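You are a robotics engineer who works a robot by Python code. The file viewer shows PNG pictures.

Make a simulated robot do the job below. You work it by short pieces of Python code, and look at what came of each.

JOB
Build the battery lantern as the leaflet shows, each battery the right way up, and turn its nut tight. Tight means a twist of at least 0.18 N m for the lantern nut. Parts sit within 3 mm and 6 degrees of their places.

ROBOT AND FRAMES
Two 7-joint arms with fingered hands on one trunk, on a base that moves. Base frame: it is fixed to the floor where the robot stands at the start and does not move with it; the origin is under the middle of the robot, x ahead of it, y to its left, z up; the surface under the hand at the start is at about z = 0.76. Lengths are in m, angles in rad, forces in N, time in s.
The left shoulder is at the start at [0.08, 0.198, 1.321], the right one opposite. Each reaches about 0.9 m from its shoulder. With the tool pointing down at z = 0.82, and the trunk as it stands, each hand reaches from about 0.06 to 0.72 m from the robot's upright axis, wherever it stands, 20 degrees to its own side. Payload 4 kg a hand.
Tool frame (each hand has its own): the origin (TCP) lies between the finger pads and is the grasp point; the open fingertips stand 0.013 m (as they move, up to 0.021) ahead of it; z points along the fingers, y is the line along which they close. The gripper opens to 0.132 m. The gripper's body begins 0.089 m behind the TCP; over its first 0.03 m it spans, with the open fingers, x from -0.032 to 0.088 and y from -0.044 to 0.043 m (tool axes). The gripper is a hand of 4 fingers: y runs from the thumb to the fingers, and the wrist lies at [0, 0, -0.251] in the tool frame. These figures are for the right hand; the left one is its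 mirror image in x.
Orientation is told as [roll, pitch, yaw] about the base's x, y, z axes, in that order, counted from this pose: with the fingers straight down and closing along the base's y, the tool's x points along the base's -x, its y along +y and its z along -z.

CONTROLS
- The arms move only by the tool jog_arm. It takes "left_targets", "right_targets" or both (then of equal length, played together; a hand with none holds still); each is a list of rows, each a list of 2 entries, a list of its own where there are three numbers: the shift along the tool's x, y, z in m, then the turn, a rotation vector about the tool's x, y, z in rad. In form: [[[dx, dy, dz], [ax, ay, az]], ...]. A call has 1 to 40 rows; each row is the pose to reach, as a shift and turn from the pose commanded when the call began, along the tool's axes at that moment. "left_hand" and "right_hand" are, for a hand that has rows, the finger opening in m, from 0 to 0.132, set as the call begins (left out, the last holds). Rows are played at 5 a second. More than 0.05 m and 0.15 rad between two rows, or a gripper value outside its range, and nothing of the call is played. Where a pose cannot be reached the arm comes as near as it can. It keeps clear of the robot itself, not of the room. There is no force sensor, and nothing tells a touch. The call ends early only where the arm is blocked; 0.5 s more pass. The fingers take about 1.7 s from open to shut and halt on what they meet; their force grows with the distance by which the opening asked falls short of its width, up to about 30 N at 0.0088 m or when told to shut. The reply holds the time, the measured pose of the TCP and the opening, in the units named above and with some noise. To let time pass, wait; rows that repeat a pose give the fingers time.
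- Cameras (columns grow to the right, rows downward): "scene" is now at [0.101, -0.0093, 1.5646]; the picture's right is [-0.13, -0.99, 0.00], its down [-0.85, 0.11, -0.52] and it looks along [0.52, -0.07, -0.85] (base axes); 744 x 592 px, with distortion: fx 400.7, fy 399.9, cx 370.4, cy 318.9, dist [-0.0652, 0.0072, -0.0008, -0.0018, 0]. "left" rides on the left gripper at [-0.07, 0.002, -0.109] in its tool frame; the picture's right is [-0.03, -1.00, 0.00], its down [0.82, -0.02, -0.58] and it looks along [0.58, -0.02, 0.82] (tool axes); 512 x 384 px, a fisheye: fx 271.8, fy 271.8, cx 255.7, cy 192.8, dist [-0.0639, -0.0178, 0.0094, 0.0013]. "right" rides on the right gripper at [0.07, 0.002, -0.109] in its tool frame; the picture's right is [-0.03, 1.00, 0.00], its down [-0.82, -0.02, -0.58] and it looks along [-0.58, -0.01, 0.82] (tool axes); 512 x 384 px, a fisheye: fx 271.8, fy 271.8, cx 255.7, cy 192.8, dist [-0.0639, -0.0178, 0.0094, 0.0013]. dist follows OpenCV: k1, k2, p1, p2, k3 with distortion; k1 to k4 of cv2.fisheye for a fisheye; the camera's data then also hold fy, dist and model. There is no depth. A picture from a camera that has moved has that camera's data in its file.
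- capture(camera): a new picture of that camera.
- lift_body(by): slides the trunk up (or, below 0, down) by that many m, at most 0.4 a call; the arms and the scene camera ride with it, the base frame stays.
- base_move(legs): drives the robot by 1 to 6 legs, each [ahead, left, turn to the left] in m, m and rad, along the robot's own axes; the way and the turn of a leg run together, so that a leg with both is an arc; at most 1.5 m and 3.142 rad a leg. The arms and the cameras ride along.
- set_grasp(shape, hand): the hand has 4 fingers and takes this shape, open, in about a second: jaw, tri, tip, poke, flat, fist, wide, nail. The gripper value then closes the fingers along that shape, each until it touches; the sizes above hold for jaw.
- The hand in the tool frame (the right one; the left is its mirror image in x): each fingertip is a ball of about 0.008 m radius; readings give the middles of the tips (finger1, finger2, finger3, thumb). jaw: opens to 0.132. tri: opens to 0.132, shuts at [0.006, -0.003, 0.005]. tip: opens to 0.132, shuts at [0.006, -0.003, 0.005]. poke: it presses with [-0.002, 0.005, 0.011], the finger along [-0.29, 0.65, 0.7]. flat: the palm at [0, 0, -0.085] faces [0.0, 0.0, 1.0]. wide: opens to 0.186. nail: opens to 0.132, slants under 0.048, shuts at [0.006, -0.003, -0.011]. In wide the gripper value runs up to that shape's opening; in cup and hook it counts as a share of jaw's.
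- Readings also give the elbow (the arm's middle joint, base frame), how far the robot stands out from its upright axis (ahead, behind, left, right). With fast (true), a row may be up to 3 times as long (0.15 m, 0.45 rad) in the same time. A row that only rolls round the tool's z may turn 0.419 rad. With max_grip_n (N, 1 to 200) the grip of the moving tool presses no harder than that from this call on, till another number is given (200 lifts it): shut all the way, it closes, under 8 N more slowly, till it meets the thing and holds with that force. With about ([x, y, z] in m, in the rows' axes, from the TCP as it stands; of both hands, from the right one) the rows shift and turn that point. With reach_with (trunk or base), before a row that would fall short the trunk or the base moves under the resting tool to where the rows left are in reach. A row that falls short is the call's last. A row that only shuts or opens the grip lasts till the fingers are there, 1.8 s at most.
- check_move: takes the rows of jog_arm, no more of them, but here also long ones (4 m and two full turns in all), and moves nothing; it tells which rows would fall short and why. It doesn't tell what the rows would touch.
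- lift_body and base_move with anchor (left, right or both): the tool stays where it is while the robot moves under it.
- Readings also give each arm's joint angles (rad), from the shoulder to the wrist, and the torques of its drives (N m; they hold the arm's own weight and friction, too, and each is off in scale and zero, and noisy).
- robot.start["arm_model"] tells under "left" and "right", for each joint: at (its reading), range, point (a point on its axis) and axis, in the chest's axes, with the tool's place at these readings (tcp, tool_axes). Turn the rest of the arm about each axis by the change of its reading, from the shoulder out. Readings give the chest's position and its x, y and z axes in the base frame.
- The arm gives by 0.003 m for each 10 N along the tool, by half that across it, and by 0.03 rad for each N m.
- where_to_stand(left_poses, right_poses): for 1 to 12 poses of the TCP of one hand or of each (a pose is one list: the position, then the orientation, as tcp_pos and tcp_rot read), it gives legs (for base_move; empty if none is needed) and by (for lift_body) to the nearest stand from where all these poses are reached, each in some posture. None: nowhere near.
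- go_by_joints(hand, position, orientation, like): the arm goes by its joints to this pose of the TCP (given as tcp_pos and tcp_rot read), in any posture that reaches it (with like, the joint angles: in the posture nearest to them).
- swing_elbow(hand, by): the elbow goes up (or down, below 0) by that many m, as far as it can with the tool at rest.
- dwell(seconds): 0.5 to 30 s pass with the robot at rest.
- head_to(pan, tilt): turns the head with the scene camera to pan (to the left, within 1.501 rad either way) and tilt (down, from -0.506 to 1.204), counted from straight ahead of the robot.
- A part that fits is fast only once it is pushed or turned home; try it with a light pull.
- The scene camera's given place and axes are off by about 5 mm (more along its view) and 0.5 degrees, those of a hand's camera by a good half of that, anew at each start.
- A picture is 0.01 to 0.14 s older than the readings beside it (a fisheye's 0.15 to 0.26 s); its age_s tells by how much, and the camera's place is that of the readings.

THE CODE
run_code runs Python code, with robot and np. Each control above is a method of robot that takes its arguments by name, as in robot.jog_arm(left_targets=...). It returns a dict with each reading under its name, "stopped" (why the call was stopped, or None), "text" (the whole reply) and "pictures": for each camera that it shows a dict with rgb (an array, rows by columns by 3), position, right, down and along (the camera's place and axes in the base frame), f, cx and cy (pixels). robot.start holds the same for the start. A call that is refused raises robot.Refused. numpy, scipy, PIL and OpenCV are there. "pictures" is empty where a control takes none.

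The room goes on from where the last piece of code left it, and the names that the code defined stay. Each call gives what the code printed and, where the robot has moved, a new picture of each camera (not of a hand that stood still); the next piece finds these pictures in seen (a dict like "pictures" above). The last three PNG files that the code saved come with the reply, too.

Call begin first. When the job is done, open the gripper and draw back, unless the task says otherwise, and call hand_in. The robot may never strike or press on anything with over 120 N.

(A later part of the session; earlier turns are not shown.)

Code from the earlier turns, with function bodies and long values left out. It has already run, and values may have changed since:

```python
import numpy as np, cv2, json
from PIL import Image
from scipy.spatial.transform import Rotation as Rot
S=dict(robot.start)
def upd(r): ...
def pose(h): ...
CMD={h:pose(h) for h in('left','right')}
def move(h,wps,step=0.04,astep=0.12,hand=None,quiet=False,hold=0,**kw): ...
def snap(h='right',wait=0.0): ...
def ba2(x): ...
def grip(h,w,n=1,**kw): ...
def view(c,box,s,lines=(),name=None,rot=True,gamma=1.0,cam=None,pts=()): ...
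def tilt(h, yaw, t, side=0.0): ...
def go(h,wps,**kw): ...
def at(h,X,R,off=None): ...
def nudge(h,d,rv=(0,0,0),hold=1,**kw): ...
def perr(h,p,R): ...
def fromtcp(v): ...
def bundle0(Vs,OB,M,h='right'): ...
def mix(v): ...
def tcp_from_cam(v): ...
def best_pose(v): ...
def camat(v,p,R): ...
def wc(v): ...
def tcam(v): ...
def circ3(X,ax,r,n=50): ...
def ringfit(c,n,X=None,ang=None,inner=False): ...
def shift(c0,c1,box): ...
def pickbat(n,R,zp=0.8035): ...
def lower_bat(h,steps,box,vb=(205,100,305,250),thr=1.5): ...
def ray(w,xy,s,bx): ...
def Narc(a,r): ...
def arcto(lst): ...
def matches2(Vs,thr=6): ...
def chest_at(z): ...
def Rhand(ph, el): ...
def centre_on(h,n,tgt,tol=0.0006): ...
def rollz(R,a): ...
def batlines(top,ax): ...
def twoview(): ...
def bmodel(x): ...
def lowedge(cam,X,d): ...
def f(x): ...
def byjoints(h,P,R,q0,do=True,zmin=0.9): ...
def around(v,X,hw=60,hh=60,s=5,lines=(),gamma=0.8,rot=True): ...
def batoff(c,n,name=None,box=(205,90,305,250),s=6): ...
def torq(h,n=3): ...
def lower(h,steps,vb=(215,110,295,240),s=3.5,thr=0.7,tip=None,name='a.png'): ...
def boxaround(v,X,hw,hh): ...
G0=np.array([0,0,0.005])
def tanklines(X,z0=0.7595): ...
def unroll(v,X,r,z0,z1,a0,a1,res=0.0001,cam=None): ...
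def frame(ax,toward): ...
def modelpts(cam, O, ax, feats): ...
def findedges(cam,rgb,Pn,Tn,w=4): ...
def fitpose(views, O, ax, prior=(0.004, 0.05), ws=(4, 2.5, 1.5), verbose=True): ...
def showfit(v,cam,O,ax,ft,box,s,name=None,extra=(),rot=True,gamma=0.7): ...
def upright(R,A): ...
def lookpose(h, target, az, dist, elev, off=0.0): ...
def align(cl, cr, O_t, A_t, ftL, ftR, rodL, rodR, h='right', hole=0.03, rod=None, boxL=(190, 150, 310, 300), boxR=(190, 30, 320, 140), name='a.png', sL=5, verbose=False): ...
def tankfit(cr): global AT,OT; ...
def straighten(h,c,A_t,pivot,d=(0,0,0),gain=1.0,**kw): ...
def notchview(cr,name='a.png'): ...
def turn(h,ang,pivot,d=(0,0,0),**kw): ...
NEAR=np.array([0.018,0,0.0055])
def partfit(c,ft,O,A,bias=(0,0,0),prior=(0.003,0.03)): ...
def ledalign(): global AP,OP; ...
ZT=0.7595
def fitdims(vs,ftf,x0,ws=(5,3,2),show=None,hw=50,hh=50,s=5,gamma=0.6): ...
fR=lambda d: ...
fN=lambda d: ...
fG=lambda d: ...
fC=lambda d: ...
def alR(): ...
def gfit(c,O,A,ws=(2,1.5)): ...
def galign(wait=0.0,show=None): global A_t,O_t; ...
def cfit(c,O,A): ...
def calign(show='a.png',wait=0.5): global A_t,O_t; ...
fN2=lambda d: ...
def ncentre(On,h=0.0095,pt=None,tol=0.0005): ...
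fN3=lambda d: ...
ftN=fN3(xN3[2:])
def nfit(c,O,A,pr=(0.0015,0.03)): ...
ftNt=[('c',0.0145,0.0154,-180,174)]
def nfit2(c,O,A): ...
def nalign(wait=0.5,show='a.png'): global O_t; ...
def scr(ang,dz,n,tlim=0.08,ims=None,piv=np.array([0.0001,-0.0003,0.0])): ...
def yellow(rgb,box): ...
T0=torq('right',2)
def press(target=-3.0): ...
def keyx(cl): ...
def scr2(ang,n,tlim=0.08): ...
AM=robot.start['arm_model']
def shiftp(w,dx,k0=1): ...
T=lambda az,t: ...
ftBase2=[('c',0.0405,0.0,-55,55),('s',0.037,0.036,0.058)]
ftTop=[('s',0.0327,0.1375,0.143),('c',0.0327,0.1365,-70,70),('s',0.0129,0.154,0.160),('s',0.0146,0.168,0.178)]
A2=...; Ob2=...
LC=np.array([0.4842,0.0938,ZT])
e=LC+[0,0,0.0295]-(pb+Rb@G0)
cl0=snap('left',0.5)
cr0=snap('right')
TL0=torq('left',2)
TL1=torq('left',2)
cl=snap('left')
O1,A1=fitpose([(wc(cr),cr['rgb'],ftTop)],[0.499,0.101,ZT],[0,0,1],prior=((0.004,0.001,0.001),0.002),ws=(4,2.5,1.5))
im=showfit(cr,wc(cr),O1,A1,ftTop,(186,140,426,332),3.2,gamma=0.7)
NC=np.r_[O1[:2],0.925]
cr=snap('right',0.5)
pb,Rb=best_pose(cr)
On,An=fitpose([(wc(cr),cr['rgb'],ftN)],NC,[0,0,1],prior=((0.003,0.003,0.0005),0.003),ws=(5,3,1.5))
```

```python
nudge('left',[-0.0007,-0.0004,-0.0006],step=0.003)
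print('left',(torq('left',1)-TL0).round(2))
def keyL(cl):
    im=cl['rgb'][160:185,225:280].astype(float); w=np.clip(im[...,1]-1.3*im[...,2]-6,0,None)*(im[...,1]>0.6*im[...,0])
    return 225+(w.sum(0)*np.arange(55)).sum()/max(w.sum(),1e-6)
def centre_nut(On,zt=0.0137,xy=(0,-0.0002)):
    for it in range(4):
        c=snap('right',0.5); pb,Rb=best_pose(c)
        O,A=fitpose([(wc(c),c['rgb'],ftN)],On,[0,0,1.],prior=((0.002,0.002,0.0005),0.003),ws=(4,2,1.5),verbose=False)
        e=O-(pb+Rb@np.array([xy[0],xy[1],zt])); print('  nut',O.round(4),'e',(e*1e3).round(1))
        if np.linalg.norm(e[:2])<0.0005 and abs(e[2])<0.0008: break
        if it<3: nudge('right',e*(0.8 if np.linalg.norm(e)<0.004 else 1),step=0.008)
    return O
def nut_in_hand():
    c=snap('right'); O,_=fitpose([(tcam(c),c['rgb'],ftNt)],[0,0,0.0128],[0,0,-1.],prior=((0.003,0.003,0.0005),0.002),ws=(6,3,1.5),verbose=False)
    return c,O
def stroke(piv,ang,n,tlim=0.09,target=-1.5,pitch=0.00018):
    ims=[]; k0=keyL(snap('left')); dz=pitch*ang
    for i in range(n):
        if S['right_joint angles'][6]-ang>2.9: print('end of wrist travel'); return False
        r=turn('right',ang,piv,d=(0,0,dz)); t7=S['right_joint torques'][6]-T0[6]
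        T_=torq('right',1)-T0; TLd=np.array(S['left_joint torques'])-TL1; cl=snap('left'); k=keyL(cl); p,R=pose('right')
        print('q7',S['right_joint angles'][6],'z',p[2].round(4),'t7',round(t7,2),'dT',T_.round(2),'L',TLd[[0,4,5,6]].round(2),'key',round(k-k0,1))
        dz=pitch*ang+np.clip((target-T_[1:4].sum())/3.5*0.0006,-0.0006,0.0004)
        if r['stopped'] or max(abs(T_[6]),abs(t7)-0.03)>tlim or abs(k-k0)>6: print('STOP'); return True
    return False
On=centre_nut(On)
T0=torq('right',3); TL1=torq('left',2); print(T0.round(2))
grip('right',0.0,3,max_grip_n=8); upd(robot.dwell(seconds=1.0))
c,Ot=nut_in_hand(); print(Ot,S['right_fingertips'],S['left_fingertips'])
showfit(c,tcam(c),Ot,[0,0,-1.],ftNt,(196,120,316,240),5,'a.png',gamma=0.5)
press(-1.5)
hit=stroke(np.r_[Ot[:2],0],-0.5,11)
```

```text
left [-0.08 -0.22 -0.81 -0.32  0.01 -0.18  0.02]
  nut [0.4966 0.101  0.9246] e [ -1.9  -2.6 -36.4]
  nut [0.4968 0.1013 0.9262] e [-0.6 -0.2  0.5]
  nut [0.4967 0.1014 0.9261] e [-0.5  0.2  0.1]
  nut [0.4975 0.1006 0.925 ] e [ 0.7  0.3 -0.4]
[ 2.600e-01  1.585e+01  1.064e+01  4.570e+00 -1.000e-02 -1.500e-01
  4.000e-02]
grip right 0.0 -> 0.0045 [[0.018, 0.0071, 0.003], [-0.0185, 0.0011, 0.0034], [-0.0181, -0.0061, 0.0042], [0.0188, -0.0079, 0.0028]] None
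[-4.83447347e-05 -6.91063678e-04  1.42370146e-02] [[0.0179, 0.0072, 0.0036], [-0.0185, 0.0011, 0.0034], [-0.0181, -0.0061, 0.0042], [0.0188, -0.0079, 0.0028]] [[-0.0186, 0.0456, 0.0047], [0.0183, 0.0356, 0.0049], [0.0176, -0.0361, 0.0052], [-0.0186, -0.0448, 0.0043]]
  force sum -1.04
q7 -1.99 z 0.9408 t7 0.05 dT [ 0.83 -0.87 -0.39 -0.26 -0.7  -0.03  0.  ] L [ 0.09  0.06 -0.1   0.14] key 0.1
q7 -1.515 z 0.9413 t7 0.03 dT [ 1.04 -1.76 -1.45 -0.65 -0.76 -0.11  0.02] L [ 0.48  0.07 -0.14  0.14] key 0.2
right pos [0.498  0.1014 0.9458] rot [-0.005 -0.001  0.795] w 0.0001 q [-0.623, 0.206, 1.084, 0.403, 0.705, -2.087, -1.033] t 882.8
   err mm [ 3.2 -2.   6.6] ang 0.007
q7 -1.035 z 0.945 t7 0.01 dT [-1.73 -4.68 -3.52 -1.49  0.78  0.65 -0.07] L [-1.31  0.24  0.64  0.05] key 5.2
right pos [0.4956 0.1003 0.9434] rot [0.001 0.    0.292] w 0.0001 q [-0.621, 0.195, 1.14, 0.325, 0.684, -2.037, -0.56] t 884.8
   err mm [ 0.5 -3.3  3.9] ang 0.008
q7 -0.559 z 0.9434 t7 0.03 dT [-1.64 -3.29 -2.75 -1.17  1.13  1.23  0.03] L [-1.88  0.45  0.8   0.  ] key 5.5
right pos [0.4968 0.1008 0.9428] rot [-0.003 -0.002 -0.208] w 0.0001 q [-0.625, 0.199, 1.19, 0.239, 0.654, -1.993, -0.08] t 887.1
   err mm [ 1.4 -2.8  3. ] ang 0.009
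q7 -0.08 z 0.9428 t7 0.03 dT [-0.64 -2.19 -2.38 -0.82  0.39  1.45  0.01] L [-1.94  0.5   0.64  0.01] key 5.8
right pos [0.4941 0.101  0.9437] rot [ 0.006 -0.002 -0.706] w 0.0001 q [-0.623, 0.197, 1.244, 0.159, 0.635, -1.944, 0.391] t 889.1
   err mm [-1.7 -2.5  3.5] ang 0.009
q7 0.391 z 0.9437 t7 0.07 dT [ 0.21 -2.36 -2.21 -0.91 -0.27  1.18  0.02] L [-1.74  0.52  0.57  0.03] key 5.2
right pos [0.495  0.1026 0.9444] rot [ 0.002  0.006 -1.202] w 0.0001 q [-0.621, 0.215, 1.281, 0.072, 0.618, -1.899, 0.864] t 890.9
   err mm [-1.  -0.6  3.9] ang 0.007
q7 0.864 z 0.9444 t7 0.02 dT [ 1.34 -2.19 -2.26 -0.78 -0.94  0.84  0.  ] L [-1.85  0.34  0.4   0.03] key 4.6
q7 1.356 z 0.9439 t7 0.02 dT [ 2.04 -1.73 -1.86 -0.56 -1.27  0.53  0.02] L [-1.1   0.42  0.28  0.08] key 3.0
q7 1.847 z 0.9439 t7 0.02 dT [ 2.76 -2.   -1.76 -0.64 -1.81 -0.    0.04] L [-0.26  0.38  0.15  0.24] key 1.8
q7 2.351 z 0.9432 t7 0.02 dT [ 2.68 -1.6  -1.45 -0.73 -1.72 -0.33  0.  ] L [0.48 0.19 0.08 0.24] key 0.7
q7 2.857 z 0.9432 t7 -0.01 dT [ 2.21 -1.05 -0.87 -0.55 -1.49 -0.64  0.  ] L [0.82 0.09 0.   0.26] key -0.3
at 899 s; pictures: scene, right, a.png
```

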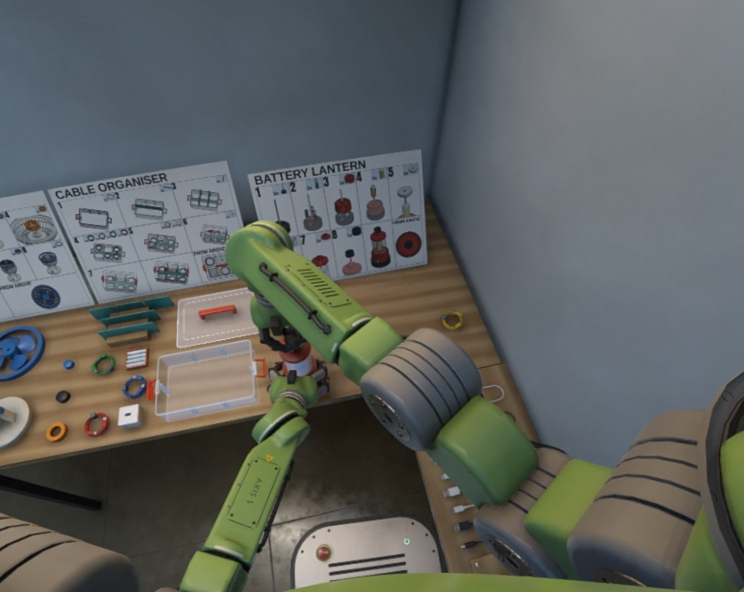

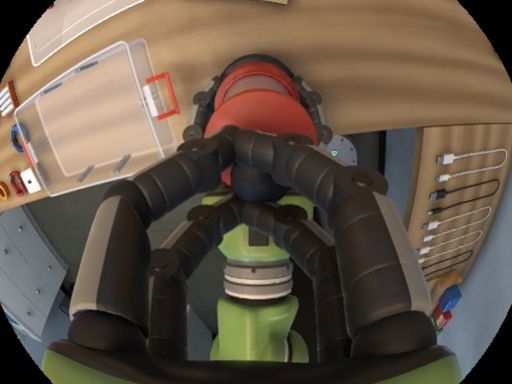

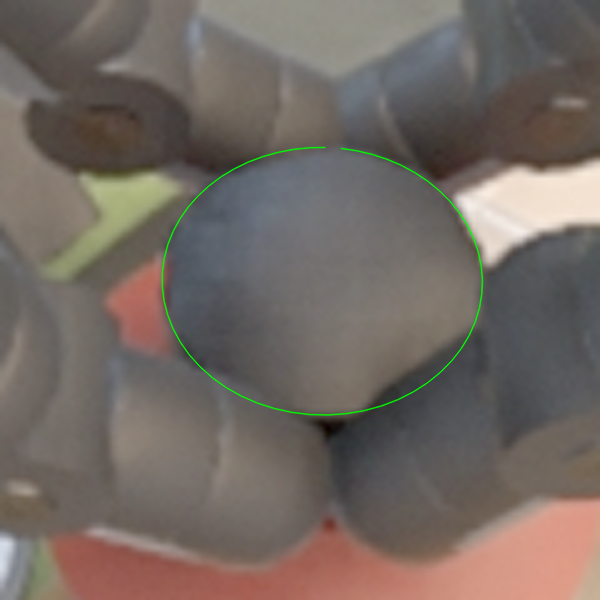

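```python
print(S['right_fingertips'])
grip('right',0.045,5)
nudge('right',[0,0,0.035],step=0.012)
for k in range(2): turn('right',2.35,np.zeros(3),astep=0.14)
go('right',[(np.array([0.49,0.0,0.99]),tilt('right',1.45,0.1)),(np.array([0.48,-0.055,0.93]),tilt('right',1.45,0.62))],step=0.02,astep=0.1,hand=0.11,hold=1)
cr=snap('right',0.5); cl=snap('left'); print(S['left_fingertips'],(torq('left',1)-TL1).round(2))
O1,A1=fitpose([(wc(cr),cr['rgb'],ftTop[:3])],[0.497,0.101,ZT],[0,0,1],prior=((0.004,0.001,0.001),0.002),ws=(4,2.5,1.5)); print(O1)
Image.fromarray(np.hstack([view(cr,(176,50,356,290),3.5,gamma=0.7),around(cr,np.r_[O1[:2],0.92],45,42,10,gamma=0.6)])).save('a.png')
```

```text
[[0.0181, -0.0016, 0.0011], [-0.0183, -0.0014, 0.0037], [-0.0181, -0.0068, 0.0062], [0.0192, -0.0088, 0.0047]]
grip right 0.045 -> 0.0445 [[0.0179, 0.0324, 0.0063], [-0.0182, 0.0321, 0.0054], [-0.0178, -0.0304, 0.0052], [0.0191, -0.0296, 0.0065]] None
right pos [ 0.4804 -0.0557  0.9298] rot [ 1.000e-03 -6.240e-01  1.446e+00] w 0.1064 q [0.012, -0.326, 0.963, 1.162, 1.333, -2.086, -2.208] t 915.3
   err mm [ 0.4 -0.7 -0.2] ang 0.005
[[-0.0178, 0.045, 0.005], [0.0182, 0.0354, 0.0043], [0.0177, -0.0351, 0.0057], [-0.0189, -0.0464, 0.0052]] [-0.02  2.02  2.89  2.16 -0.15  0.6  -0.02]
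res [(0, 17, 0.26), (1, 18, -0.08), (2, 20, 0.14)] mad 0.26
[0.49249555 0.09308814 0.76306729]
at 916 s; pictures: scene, right, a.png
```

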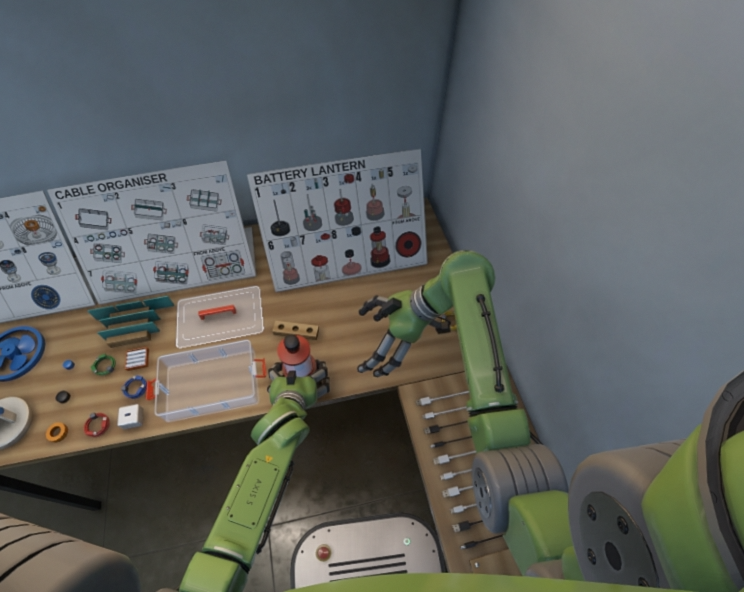

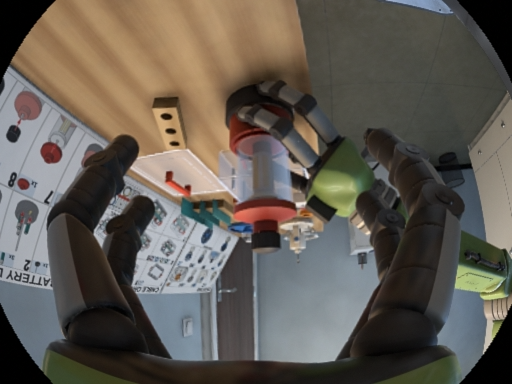

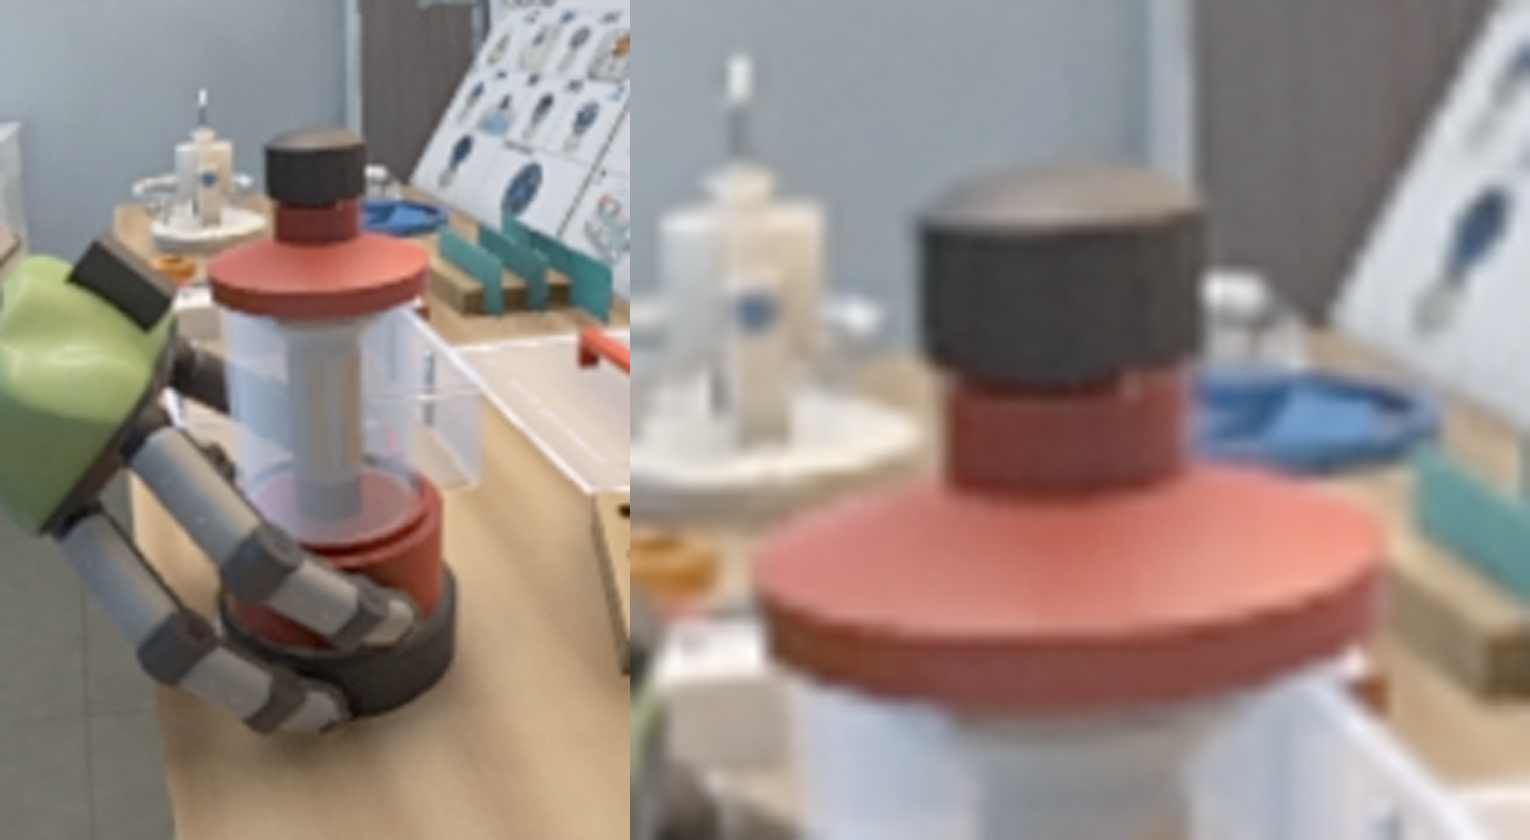

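```python
ftAll=[('s',0.0327,0.1375,0.143),('c',0.0327,0.1365,-70,70),('s',0.0129,0.154,0.160),('s',0.0405,0.004,0.026,(1,)),('s',0.037,0.04,0.058,(1,))]
ftL2=[('c',0.0405,0.0,-55,55),('s',0.037,0.046,0.058),('c',0.0325,0.066,-50,50)]
O2,A2=fitpose([(wc(cr),cr['rgb'],ftAll)],[0.500,0.101,ZT+0.002],[-0.045,0,1],prior=((0.004,0.001,0.002),0.02),ws=(5,2.5,1.5)); print(O2,A2)
O3,A3=fitpose([(wc(cr),cr['rgb'],ftAll),(wc(cl),cl['rgb'],ftL2)],O2,A2,prior=(0.003,0.02),ws=(5,2.5,1.5)); print(O3,A3)
Image.fromarray(np.hstack([showfit(cr,wc(cr),O3,A3,ftAll,(176,50,356,290),3.5,gamma=0.7),showfit(cl,wc(cl),O3,A3,ftL2,(126,50,386,330),3,gamma=0.6)])).save('a.png')
```

```text
res [(0, 19, 0.07), (1, 23, -0.02), (2, 20, -0.42), (3, 10, 0.3), (4, 10, -0.47)] mad 0.41
[0.49649708 0.10170911 0.758975  ] [-0.02709699  0.02464344  0.999329  ]
res [(0, 19, -0.24), (1, 23, -0.03), (2, 20, -0.51), (3, 10, 0.37), (4, 10, -0.43)] mad 0.42
res [(0, 16, 0.13), (1, 20, 0.2), (2, 2, 0.23)] mad 0.28
[0.49591184 0.10004318 0.75947625] [-0.02459699  0.02535177  0.99937594]
at 916 s; pictures: a.png
```

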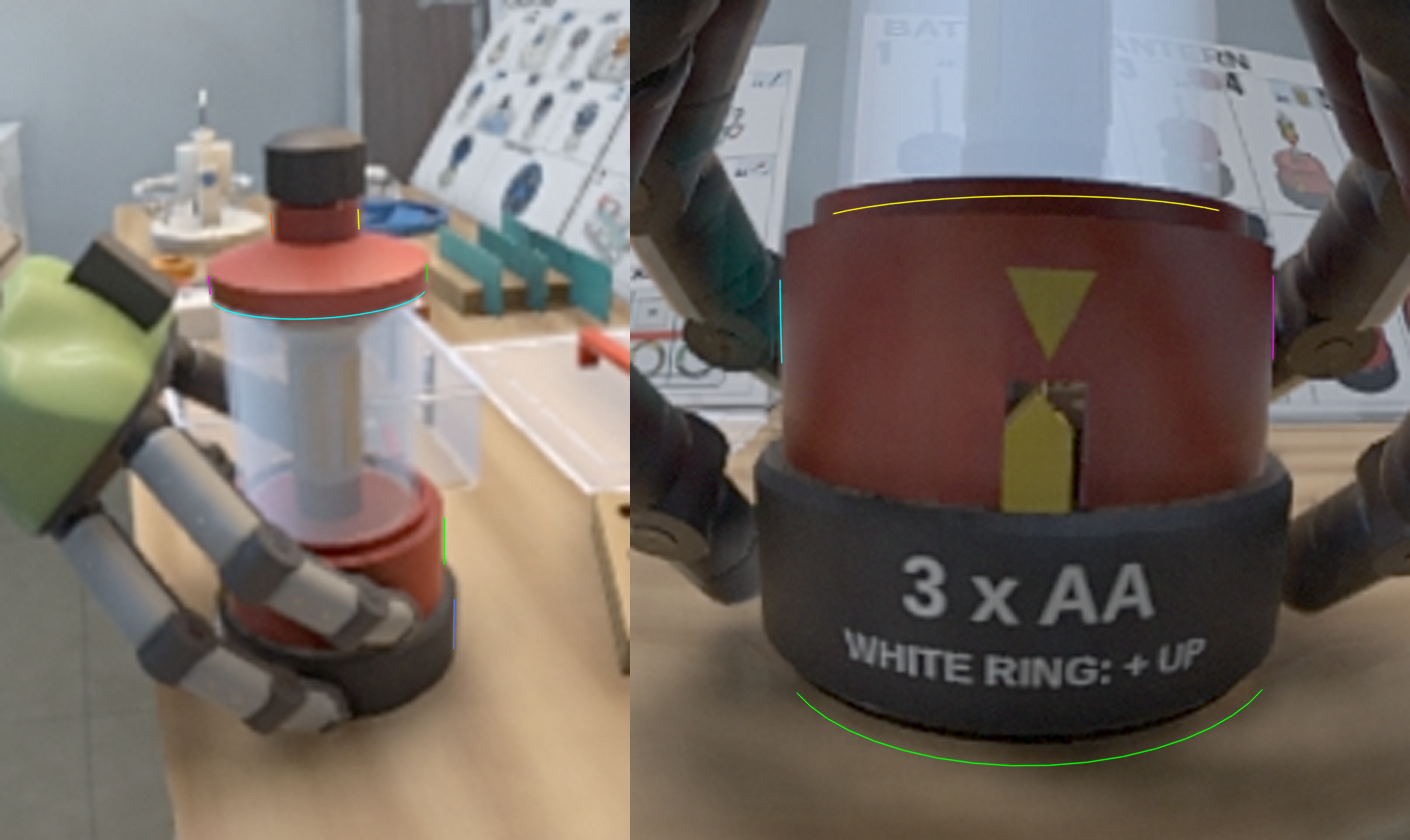

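```python
p,R=CMD['left']; Q=Rot.from_rotvec([0,0.028,0]).as_matrix(); piv=np.array([0.497,0.101,0.765])
move('left',[(piv+Q@(p-piv),Q@R)],quiet=True,hold=1)
for i in range(6):
    s=(torq('left',1)-TL1)[1:4].sum(); print(round(s,2))
    if s<0.5: break
    nudge('left',[0,0,-0.001],step=0.003)
grip('left',0.094,4)
cr=snap('right',0.5); cl=snap('left')
O3,A3=fitpose([(wc(cr),cr['rgb'],ftAll),(wc(cl),cl['rgb'],ftL2[:2])],[0.497,0.101,ZT],[0,0,1],prior=((0.003,0.003,0.001),0.003),ws=(6,3,1.5)); print(O3,A3)
Image.fromarray(np.hstack([showfit(cr,wc(cr),O3,A3,ftAll,(176,50,356,290),3.5,gamma=0.7),showfit(cl,wc(cl),O3,A3,ftL2,(126,50,386,330),3,gamma=0.6)])).save('a.png')
```

```text
8.94
7.52
2.22
-0.34
grip left 0.094 -> 0.0931 [[-0.0179, 0.055, 0.0055], [0.0193, 0.0541, 0.0047], [0.0176, -0.055, 0.005], [-0.0186, -0.0556, 0.006]] None
res [(0, 20, -0.25), (1, 23, 0.01), (2, 20, -0.3), (3, 10, 0.53), (4, 10, -0.51)] mad 0.3
res [(0, 16, -0.2), (1, 16, 0.21)] mad 0.31
[0.49622856 0.10151923 0.76062517] [-5.94138378e-03  3.47791575e-04  9.99982289e-01]
at 925 s; pictures: scene, left, a.png
```

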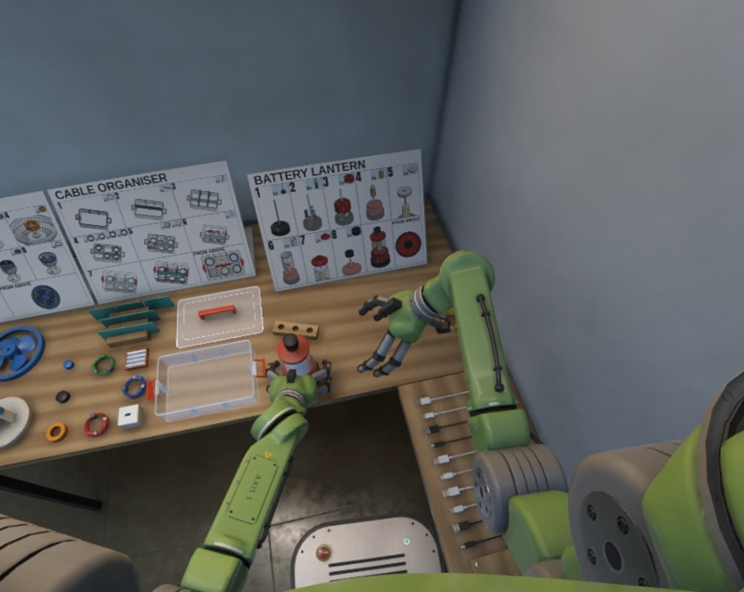

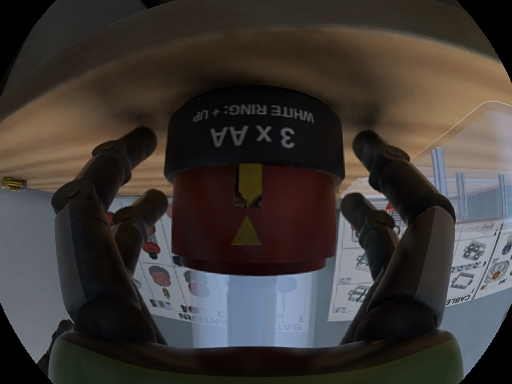

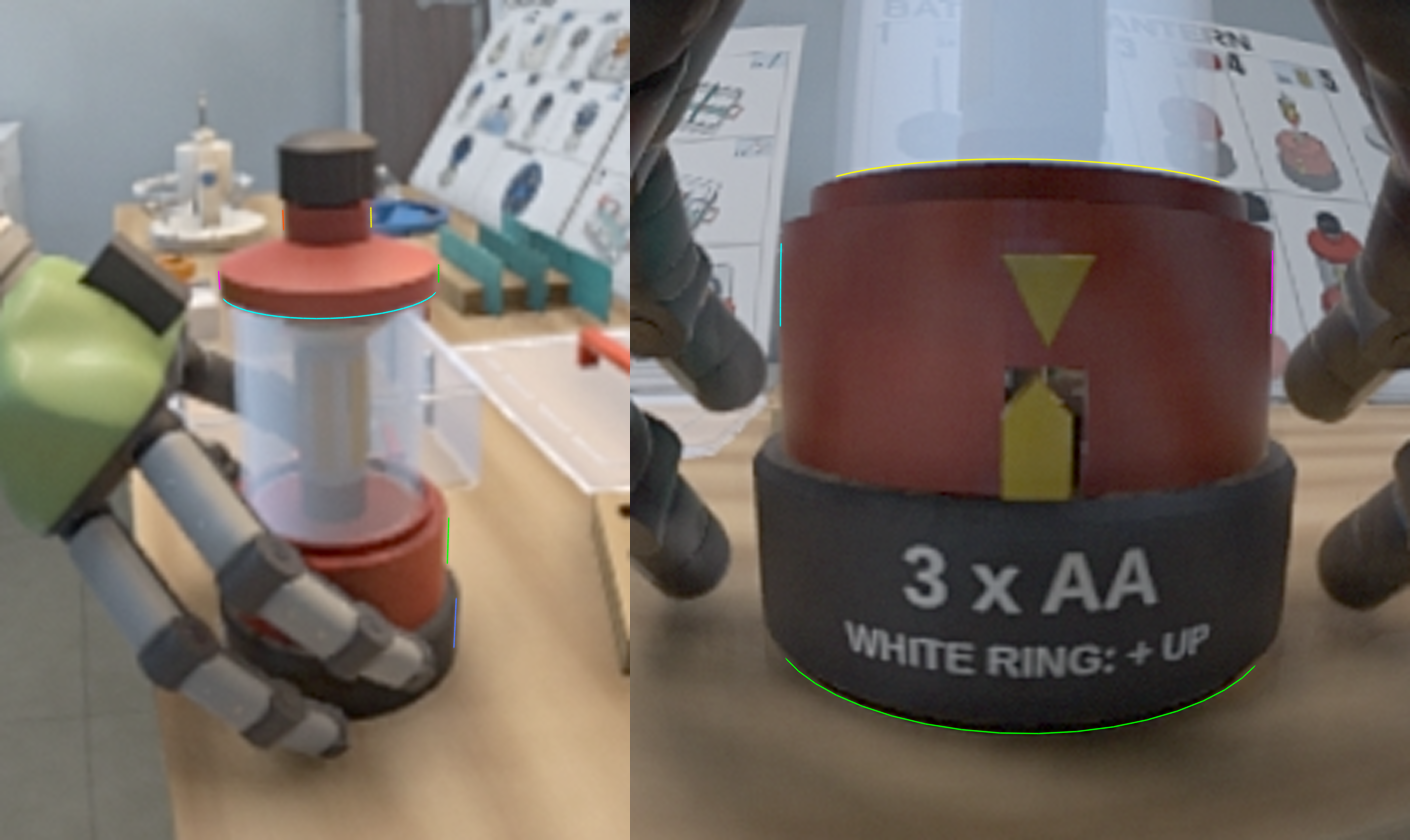

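```python
NC=np.array([0.4957,0.1013,0.9238])
go('right',[(np.array([0.49,-0.03,0.99]),tilt('right',1.45,0.2)),(np.array([0.50,0.03,0.99]),tilt('right',1.7,0.0)),at('right',NC+[0,0,0.045],tilt('right',2.35,0),NEAR)],step=0.02,astep=0.1,hand=0.044,hold=1)
ftNp=[('c',0.0145,0.0154,110,250),('c',0.0145,0.0154,-60,60)]
On=centre_nut(NC,zt=0.0135,xy=(0.018,0.0))
T0=torq('right',3); TL1=torq('left',2); print(T0.round(2))
c0=snap('right')
grip('right',0.0,3,max_grip_n=8); upd(robot.dwell(seconds=0.5))
def nut_in_hand(O0=(0.018,0,0.0135)):
    c=snap('right'); O,_=fitpose([(tcam(c),c['rgb'],ftNp+[('s',0.0146,0.012,0.015)][:0])],O0,[0,0,-1.],prior=((0.003,0.003,0.0003),0.002),ws=(4,3,1.5),verbose=False)
    return c,O
press(-3)
c,Ot=nut_in_hand(); print(Ot,S['right_fingertips'])
Image.fromarray(np.hstack([view(c0,(186,80,326,220),5,gamma=0.5),showfit(c,tcam(c),Ot,[0,0,-1.],ftNp,(186,80,326,220),5,gamma=0.5)])).save('a.png')
```

```text
right pos [0.4835 0.1137 0.9751] rot [0.000e+00 1.000e-03 2.345e+00] w 0.0435 q [-0.658, 0.255, 0.826, 0.819, 0.934, -2.435, -2.323] t 928.4
   err mm [ 0.4 -0.4  0.8] ang 0.005
  nut [0.4953 0.1005 0.9237] e [ -1.3   0.9 -36.9]
  nut [0.4955 0.1018 0.9235] e [ 0.3  1.2 -0.2]
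  nut [0.4952 0.1018 0.9234] e [-0.9 -0.5 -0.4]
  nut [0.4953 0.1014 0.9239] e [ 0.2 -0.4 -0.1]
[ 2.900e-01  1.596e+01  1.027e+01  4.500e+00 -1.000e-02 -1.500e-01
  3.000e-02]
grip right 0.0 -> 0.0173 [[0.0184, 0.0215, 0.0058], [-0.0184, 0.0082, 0.0049], [-0.0166, -0.0082, 0.0061], [0.018, -0.022, 0.005]] None
  force sum 1.51  force sum -0.65  force sum -1.98  force sum -1.86  force sum -3.5
[ 0.01819232 -0.00018126  0.01295005] [[0.0183, 0.0203, 0.0049], [-0.0185, 0.0065, 0.0039], [-0.0174, -0.0055, 0.004], [0.0177, -0.0198, 0.005]]
at 942 s; pictures: scene, right, a.png
```

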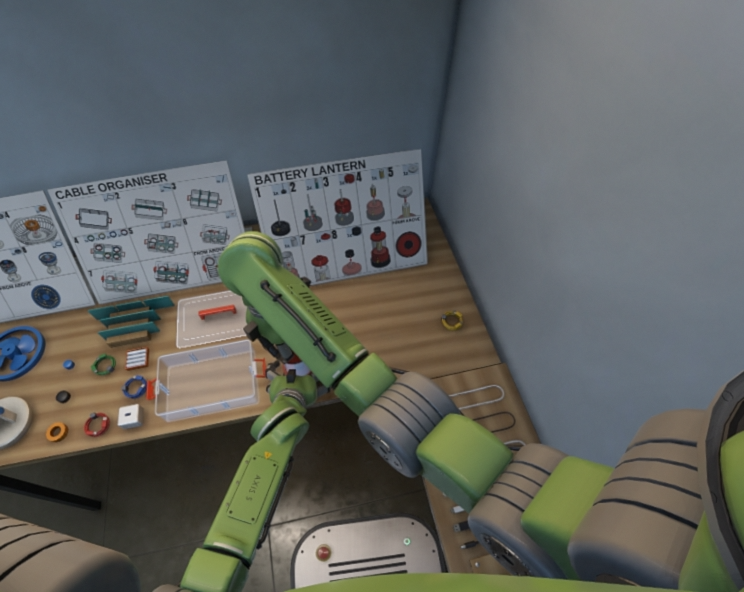

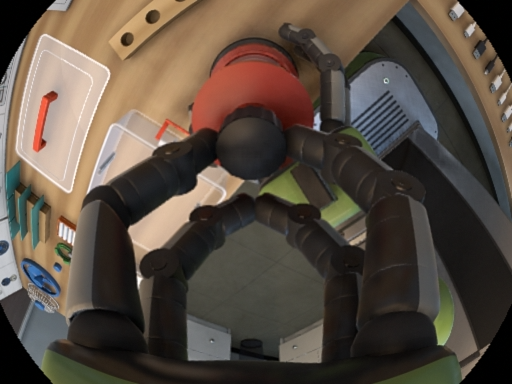

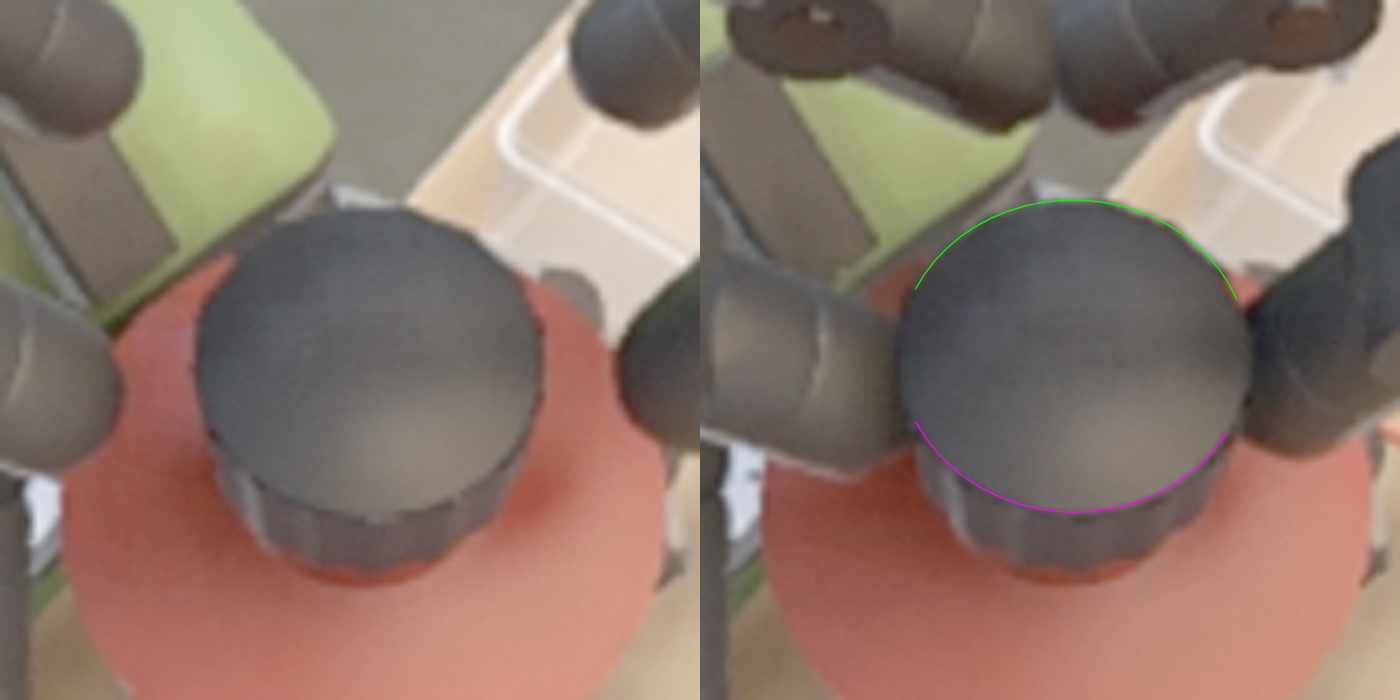

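```python
def stroke(piv,ang,n,tlim=0.09,target=-3.0,pitch=0.0002,klim=6):
    k0=keyL(snap('left')); dz=pitch*ang
    for i in range(n):
        if S['right_joint angles'][6]-ang>2.92: print('end of wrist travel'); return False
        r=turn('right',ang,piv,d=(0,0,dz)); t7=S['right_joint torques'][6]-T0[6]
        T_=torq('right',1)-T0; cl=snap('left'); k=keyL(cl); p,R=pose('right'); ft=np.array(S['right_fingertips'])
        print('q7',S['right_joint angles'][6],'p',(p+R@piv).round(4),'t7',round(t7,2),'dT',T_.round(2),'key',round(k-k0,1),'tips',ft[0,1:],ft[3,1:])
        dz=pitch*ang+np.clip((target-T_[1:4].sum())/3.5*0.0006,-0.0006,0.0004)
        if r['stopped'] or max(abs(T_[6]),abs(t7)-0.03)>tlim or abs(k-k0)>klim or np.abs(T_[4:6]).max()>0.8: print('STOP'); return True
    return False
piv=np.r_[Ot[:2],0]
hit=stroke(piv,-0.4,14)
```

```text
q7 -2.054 p [0.4948 0.1025 0.9355] t7 0.03 dT [ 0.25 -1.23 -1.52 -0.75 -0.22  0.03 -0.01] key -0.7 tips [0.0203 0.0049] [-0.0198  0.005 ]
q7 -1.688 p [0.4958 0.1036 0.9355] t7 0.04 dT [ 0.3  -2.09 -1.82 -1.03 -0.12 -0.27  0.02] key -0.4 tips [0.0203 0.0049] [-0.0199  0.0048]
q7 -1.326 p [0.4947 0.1026 0.9356] t7 0.06 dT [ 0.07 -2.07 -1.42 -0.9   0.07 -0.25  0.03] key -0.5 tips [0.0203 0.0049] [-0.0215  0.0047]
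q7 -0.956 p [0.4951 0.1007 0.936 ] t7 0.01 dT [-0.26 -1.12 -0.91 -0.66  0.29 -0.15  0.03] key -0.2 tips [0.0203 0.0049] [-0.0215  0.0047]
q7 -0.59 p [0.4955 0.1014 0.9353] t7 0.06 dT [-0.76 -1.62 -1.02 -0.55  0.52  0.12  0.02] key 0.6 tips [0.0203 0.0049] [-0.0215  0.0047]
q7 -0.218 p [0.4959 0.101  0.9368] t7 0.05 dT [-0.89 -1.35 -0.9  -0.68  0.62  0.22  0.04] key 2.0 tips [0.0203 0.0049] [-0.0215  0.0047]
q7 0.159 p [0.4955 0.1003 0.9353] t7 0.04 dT [-0.94 -1.64 -0.97 -0.8   0.72  0.38  0.05] key 3.7 tips [0.0203 0.0049] [-0.0215  0.0047]
q7 0.543 p [0.4938 0.101  0.9367] t7 0.03 dT [-0.91 -1.85 -0.92 -0.63  0.6   0.46  0.02] key 6.9 tips [0.0203 0.0049] [-0.0217  0.0048]
STOP
at 956 s; pictures: scene, right
```

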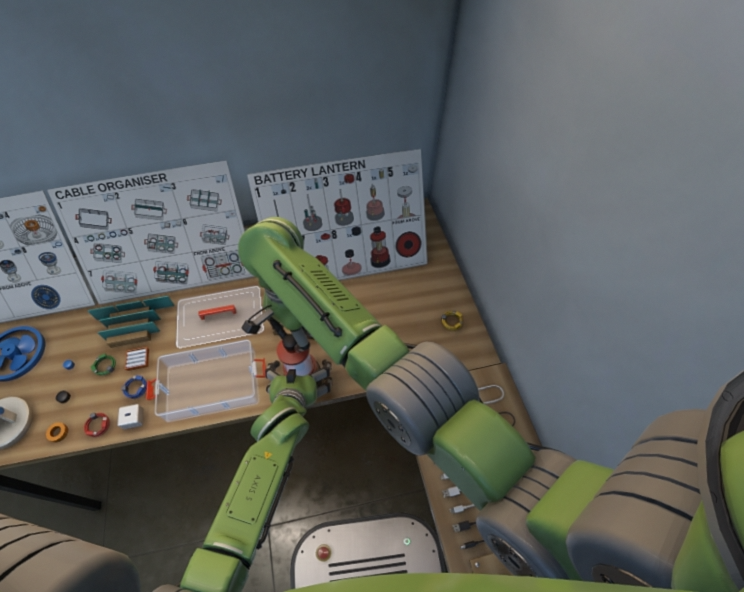

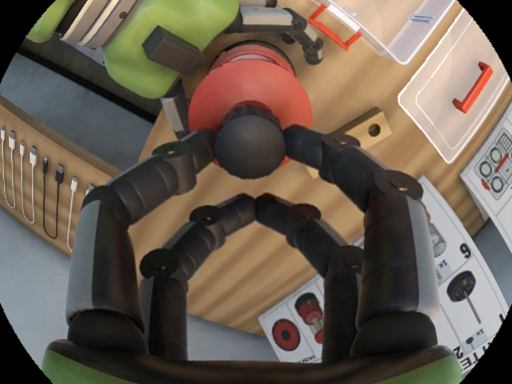

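```python
def jac(h,X):
    m=AM[h]; q=np.array(S[h+'_joint angles']); T_=np.eye(4); cp,cR=np.array(S['chest position']),np.array(S['chest axes']).T; J=[]
    for i in range(7):
        a=np.array(m['axis'][i]);a=a/np.linalg.norm(a);p=np.array(m['point'][i])
        aw=cR@T_[:3,:3]@a; pw=cp+cR@(T_[:3,:3]@p+T_[:3,3]); J.append(np.r_[np.cross(aw,X-pw),aw])
        R=Rot.from_rotvec(a*(q[i]-m['at'][i])).as_matrix(); Ti=np.eye(4);Ti[:3,:3]=R;Ti[:3,3]=p-R@p; T_=T_@Ti
    return np.array(J)
def force(dT,h='right',X=None):
    J=jac(h,np.array([0.495,0.101,0.932]) if X is None else X)[:,[0,1,2,5]]; w=1/np.array([0.12,0.3,0.25,0.12,0.05,0.05,0.02])
    return np.linalg.lstsq(J*w[:,None],dT*w,rcond=None)[0]
print(force(torq('right',1)-T0).round(2))
def relax(target=-3.0,n=4):
    for i in range(n):
        F=force(torq('right',1)-T0); print('  F',F.round(2))
        if np.linalg.norm(F[:2])<0.7 and abs(F[2]-target)<1.2: break
        nudge('right',np.clip(np.r_[-F[:2]*0.0005,(target-F[2])*0.0002],-0.0012,0.0012),step=0.003)
def stroke(piv,ang,n,tlim=0.09,target=-3.0,pitch=0.0002,klim=10):
    k0=keyL(snap('left')); d=np.array([0,0,pitch*ang])
    for i in range(n):
        if S['right_joint angles'][6]-ang>2.92: print('end of wrist travel'); return False
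        r=turn('right',ang,piv,d=d); t7=S['right_joint torques'][6]-T0[6]
        T_=torq('right',1)-T0; F=force(T_); cl=snap('left'); k=keyL(cl); p,R=pose('right'); ft=np.array(S['right_fingertips'])
        print('q7',S['right_joint angles'][6],'p',(p+R@piv).round(4),'t7',round(t7,2),T_[6].round(2),'F',F.round(2),'key',round(k-k0,1),'tips',ft[0,1:],ft[3,1:])
        d=np.clip(np.r_[-F[:2]*0.0004,pitch*ang+(target-F[2])*0.00015],-0.001,0.001)
        if r['stopped'] or max(abs(T_[6]),abs(t7)-0.03)>tlim or abs(k-k0)>klim or np.linalg.norm(F[:2])>4: print('STOP'); return True
    return False
relax()
c,Ot=nut_in_hand(); print(Ot); piv=np.r_[Ot[:2],0]
hit=stroke(piv,-0.38,8)
```

```text
[-0.38  2.39 -2.95 -0.03]
  F [-0.21  2.53 -3.23 -0.01]
  F [-0.45  2.19 -2.34 -0.02]
  F [-0.2   2.02 -1.93 -0.03]
  F [ 0.48  1.72 -1.99 -0.02]
[ 0.01918451 -0.00076331  0.01254439]
q7 0.901 p [0.4947 0.0977 0.9339] t7 0.02 0.02 F [ 0.22  2.   -1.98 -0.02] key 1.1 tips [0.0203 0.0049] [-0.0205  0.0049]
q7 1.272 p [0.4921 0.0971 0.9345] t7 0.01 0.02 F [ 1.71  0.42 -2.13  0.02] key 1.8 tips [0.0191 0.0053] [-0.0212  0.0058]
q7 1.646 p [0.4925 0.0974 0.9356] t7 0.0 0.04 F [ 2.02 -0.4  -2.13  0.01] key 3.3 tips [0.0191 0.0053] [-0.0212  0.0058]
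q7 2.028 p [0.4921 0.0983 0.9339] t7 0.09 0.08 F [ 1.87 -1.31 -3.28 -0.02] key 4.9 tips [0.0191 0.0053] [-0.0212  0.0058]
q7 2.402 p [0.4908 0.0988 0.9349] t7 0.03 0.05 F [ 0.86 -1.38 -1.45 -0.01] key 6.7 tips [0.0191 0.0053] [-0.0201  0.0055]
q7 2.798 p [0.4907 0.0987 0.9357] t7 0.03 0.02 F [ 0.57 -1.73 -1.94  0.02] key 7.8 tips [0.0191 0.0053] [-0.0201  0.0055]
end of wrist travel
at 974 s; pictures: scene, right
```

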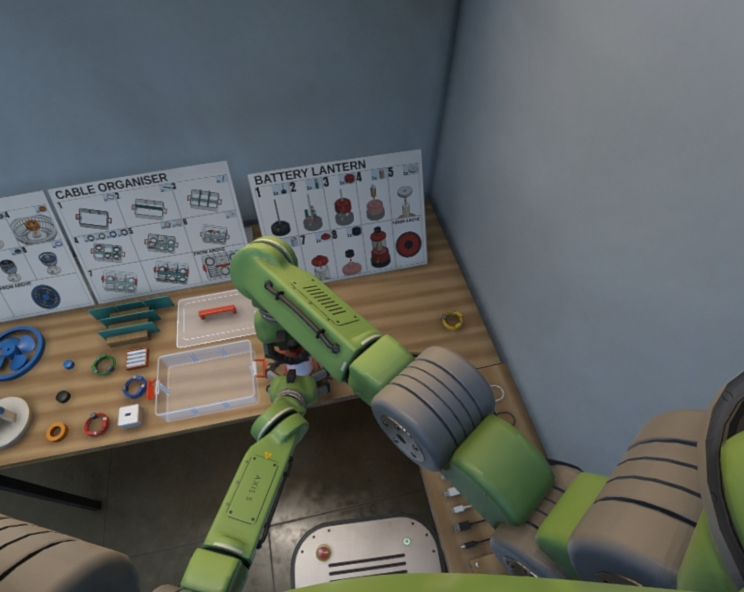

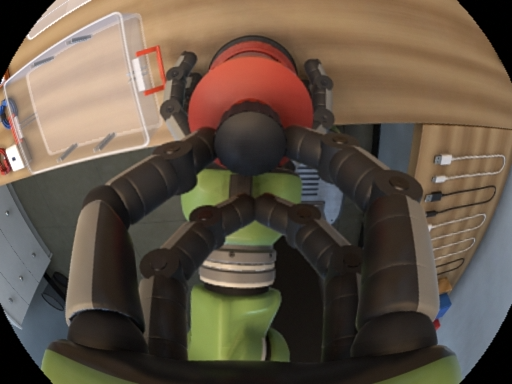

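```python
def sidelook(rewind=True):
    nudge('right',[0,0,0.035],step=0.012)
    yaw=S['right_tcp_rot'][2]; q7=S['right_joint angles'][6]; tot=(q7+1.65)/0.96
    tot=tot+((1.45-(yaw+tot)+np.pi)%(2*np.pi)-np.pi); n=int(np.ceil(abs(tot)/2.4))
    for k in range(n): turn('right',tot/n,np.zeros(3),astep=0.14)
    go('right',[(np.array([0.49,0.0,0.99]),tilt('right',1.45,0.1)),(np.array([0.49,-0.01,0.925]),tilt('right',1.45,0.92))],step=0.02,astep=0.1,hand=0.10,hold=1)
    return snap('right',0.5)
grip('right',0.045,5)
cr=sidelook(); cl=snap('left')
O3,A3=fitpose([(wc(cr),cr['rgb'],ftAll[:3]),(wc(cl),cl['rgb'],ftL2[:2])],[0.493,0.099,ZT],[0,0,1],prior=((0.003,0.003,0.001),0.002),ws=(8,4,1.5)); print(O3,A3)
Image.fromarray(np.hstack([around(cr,np.r_[O3[:2],0.92],60,52,8,gamma=0.6)[:832],showfit(cl,wc(cl),O3,A3,ftL2,(146,50,366,327),3,gamma=0.6)[:832] if False else np.pad(showfit(cl,wc(cl),O3,A3,ftL2,(146,50,366,327),3,gamma=0.6),((0,1),(0,0),(0,0)))])).save('a.png')
```

```text
grip right 0.045 -> 0.0448 [[0.018, 0.0304, 0.0055], [-0.0183, 0.03, 0.0065], [-0.0177, -0.031, 0.0051], [0.0189, -0.0305, 0.0049]] None
right pos [ 0.4901 -0.0099  0.9233] rot [ 0.003 -0.921  1.444] w 0.0981 q [0.03, -0.284, 0.887, 1.03, 1.508, -1.861, -2.443] t 991.1
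   err mm [ 0.1  0.1 -1.7] ang 0.004
res [(0, 20, -0.44), (1, 23, 0.29), (2, 20, 0.5)] mad 0.32
res [(0, 17, -0.14), (1, 18, 0.57)] mad 0.45
[0.49166379 0.10286394 0.7611541 ] [ 0.01418086 -0.03227805  0.99937832]
at 992 s; pictures: scene, right, a.png
```

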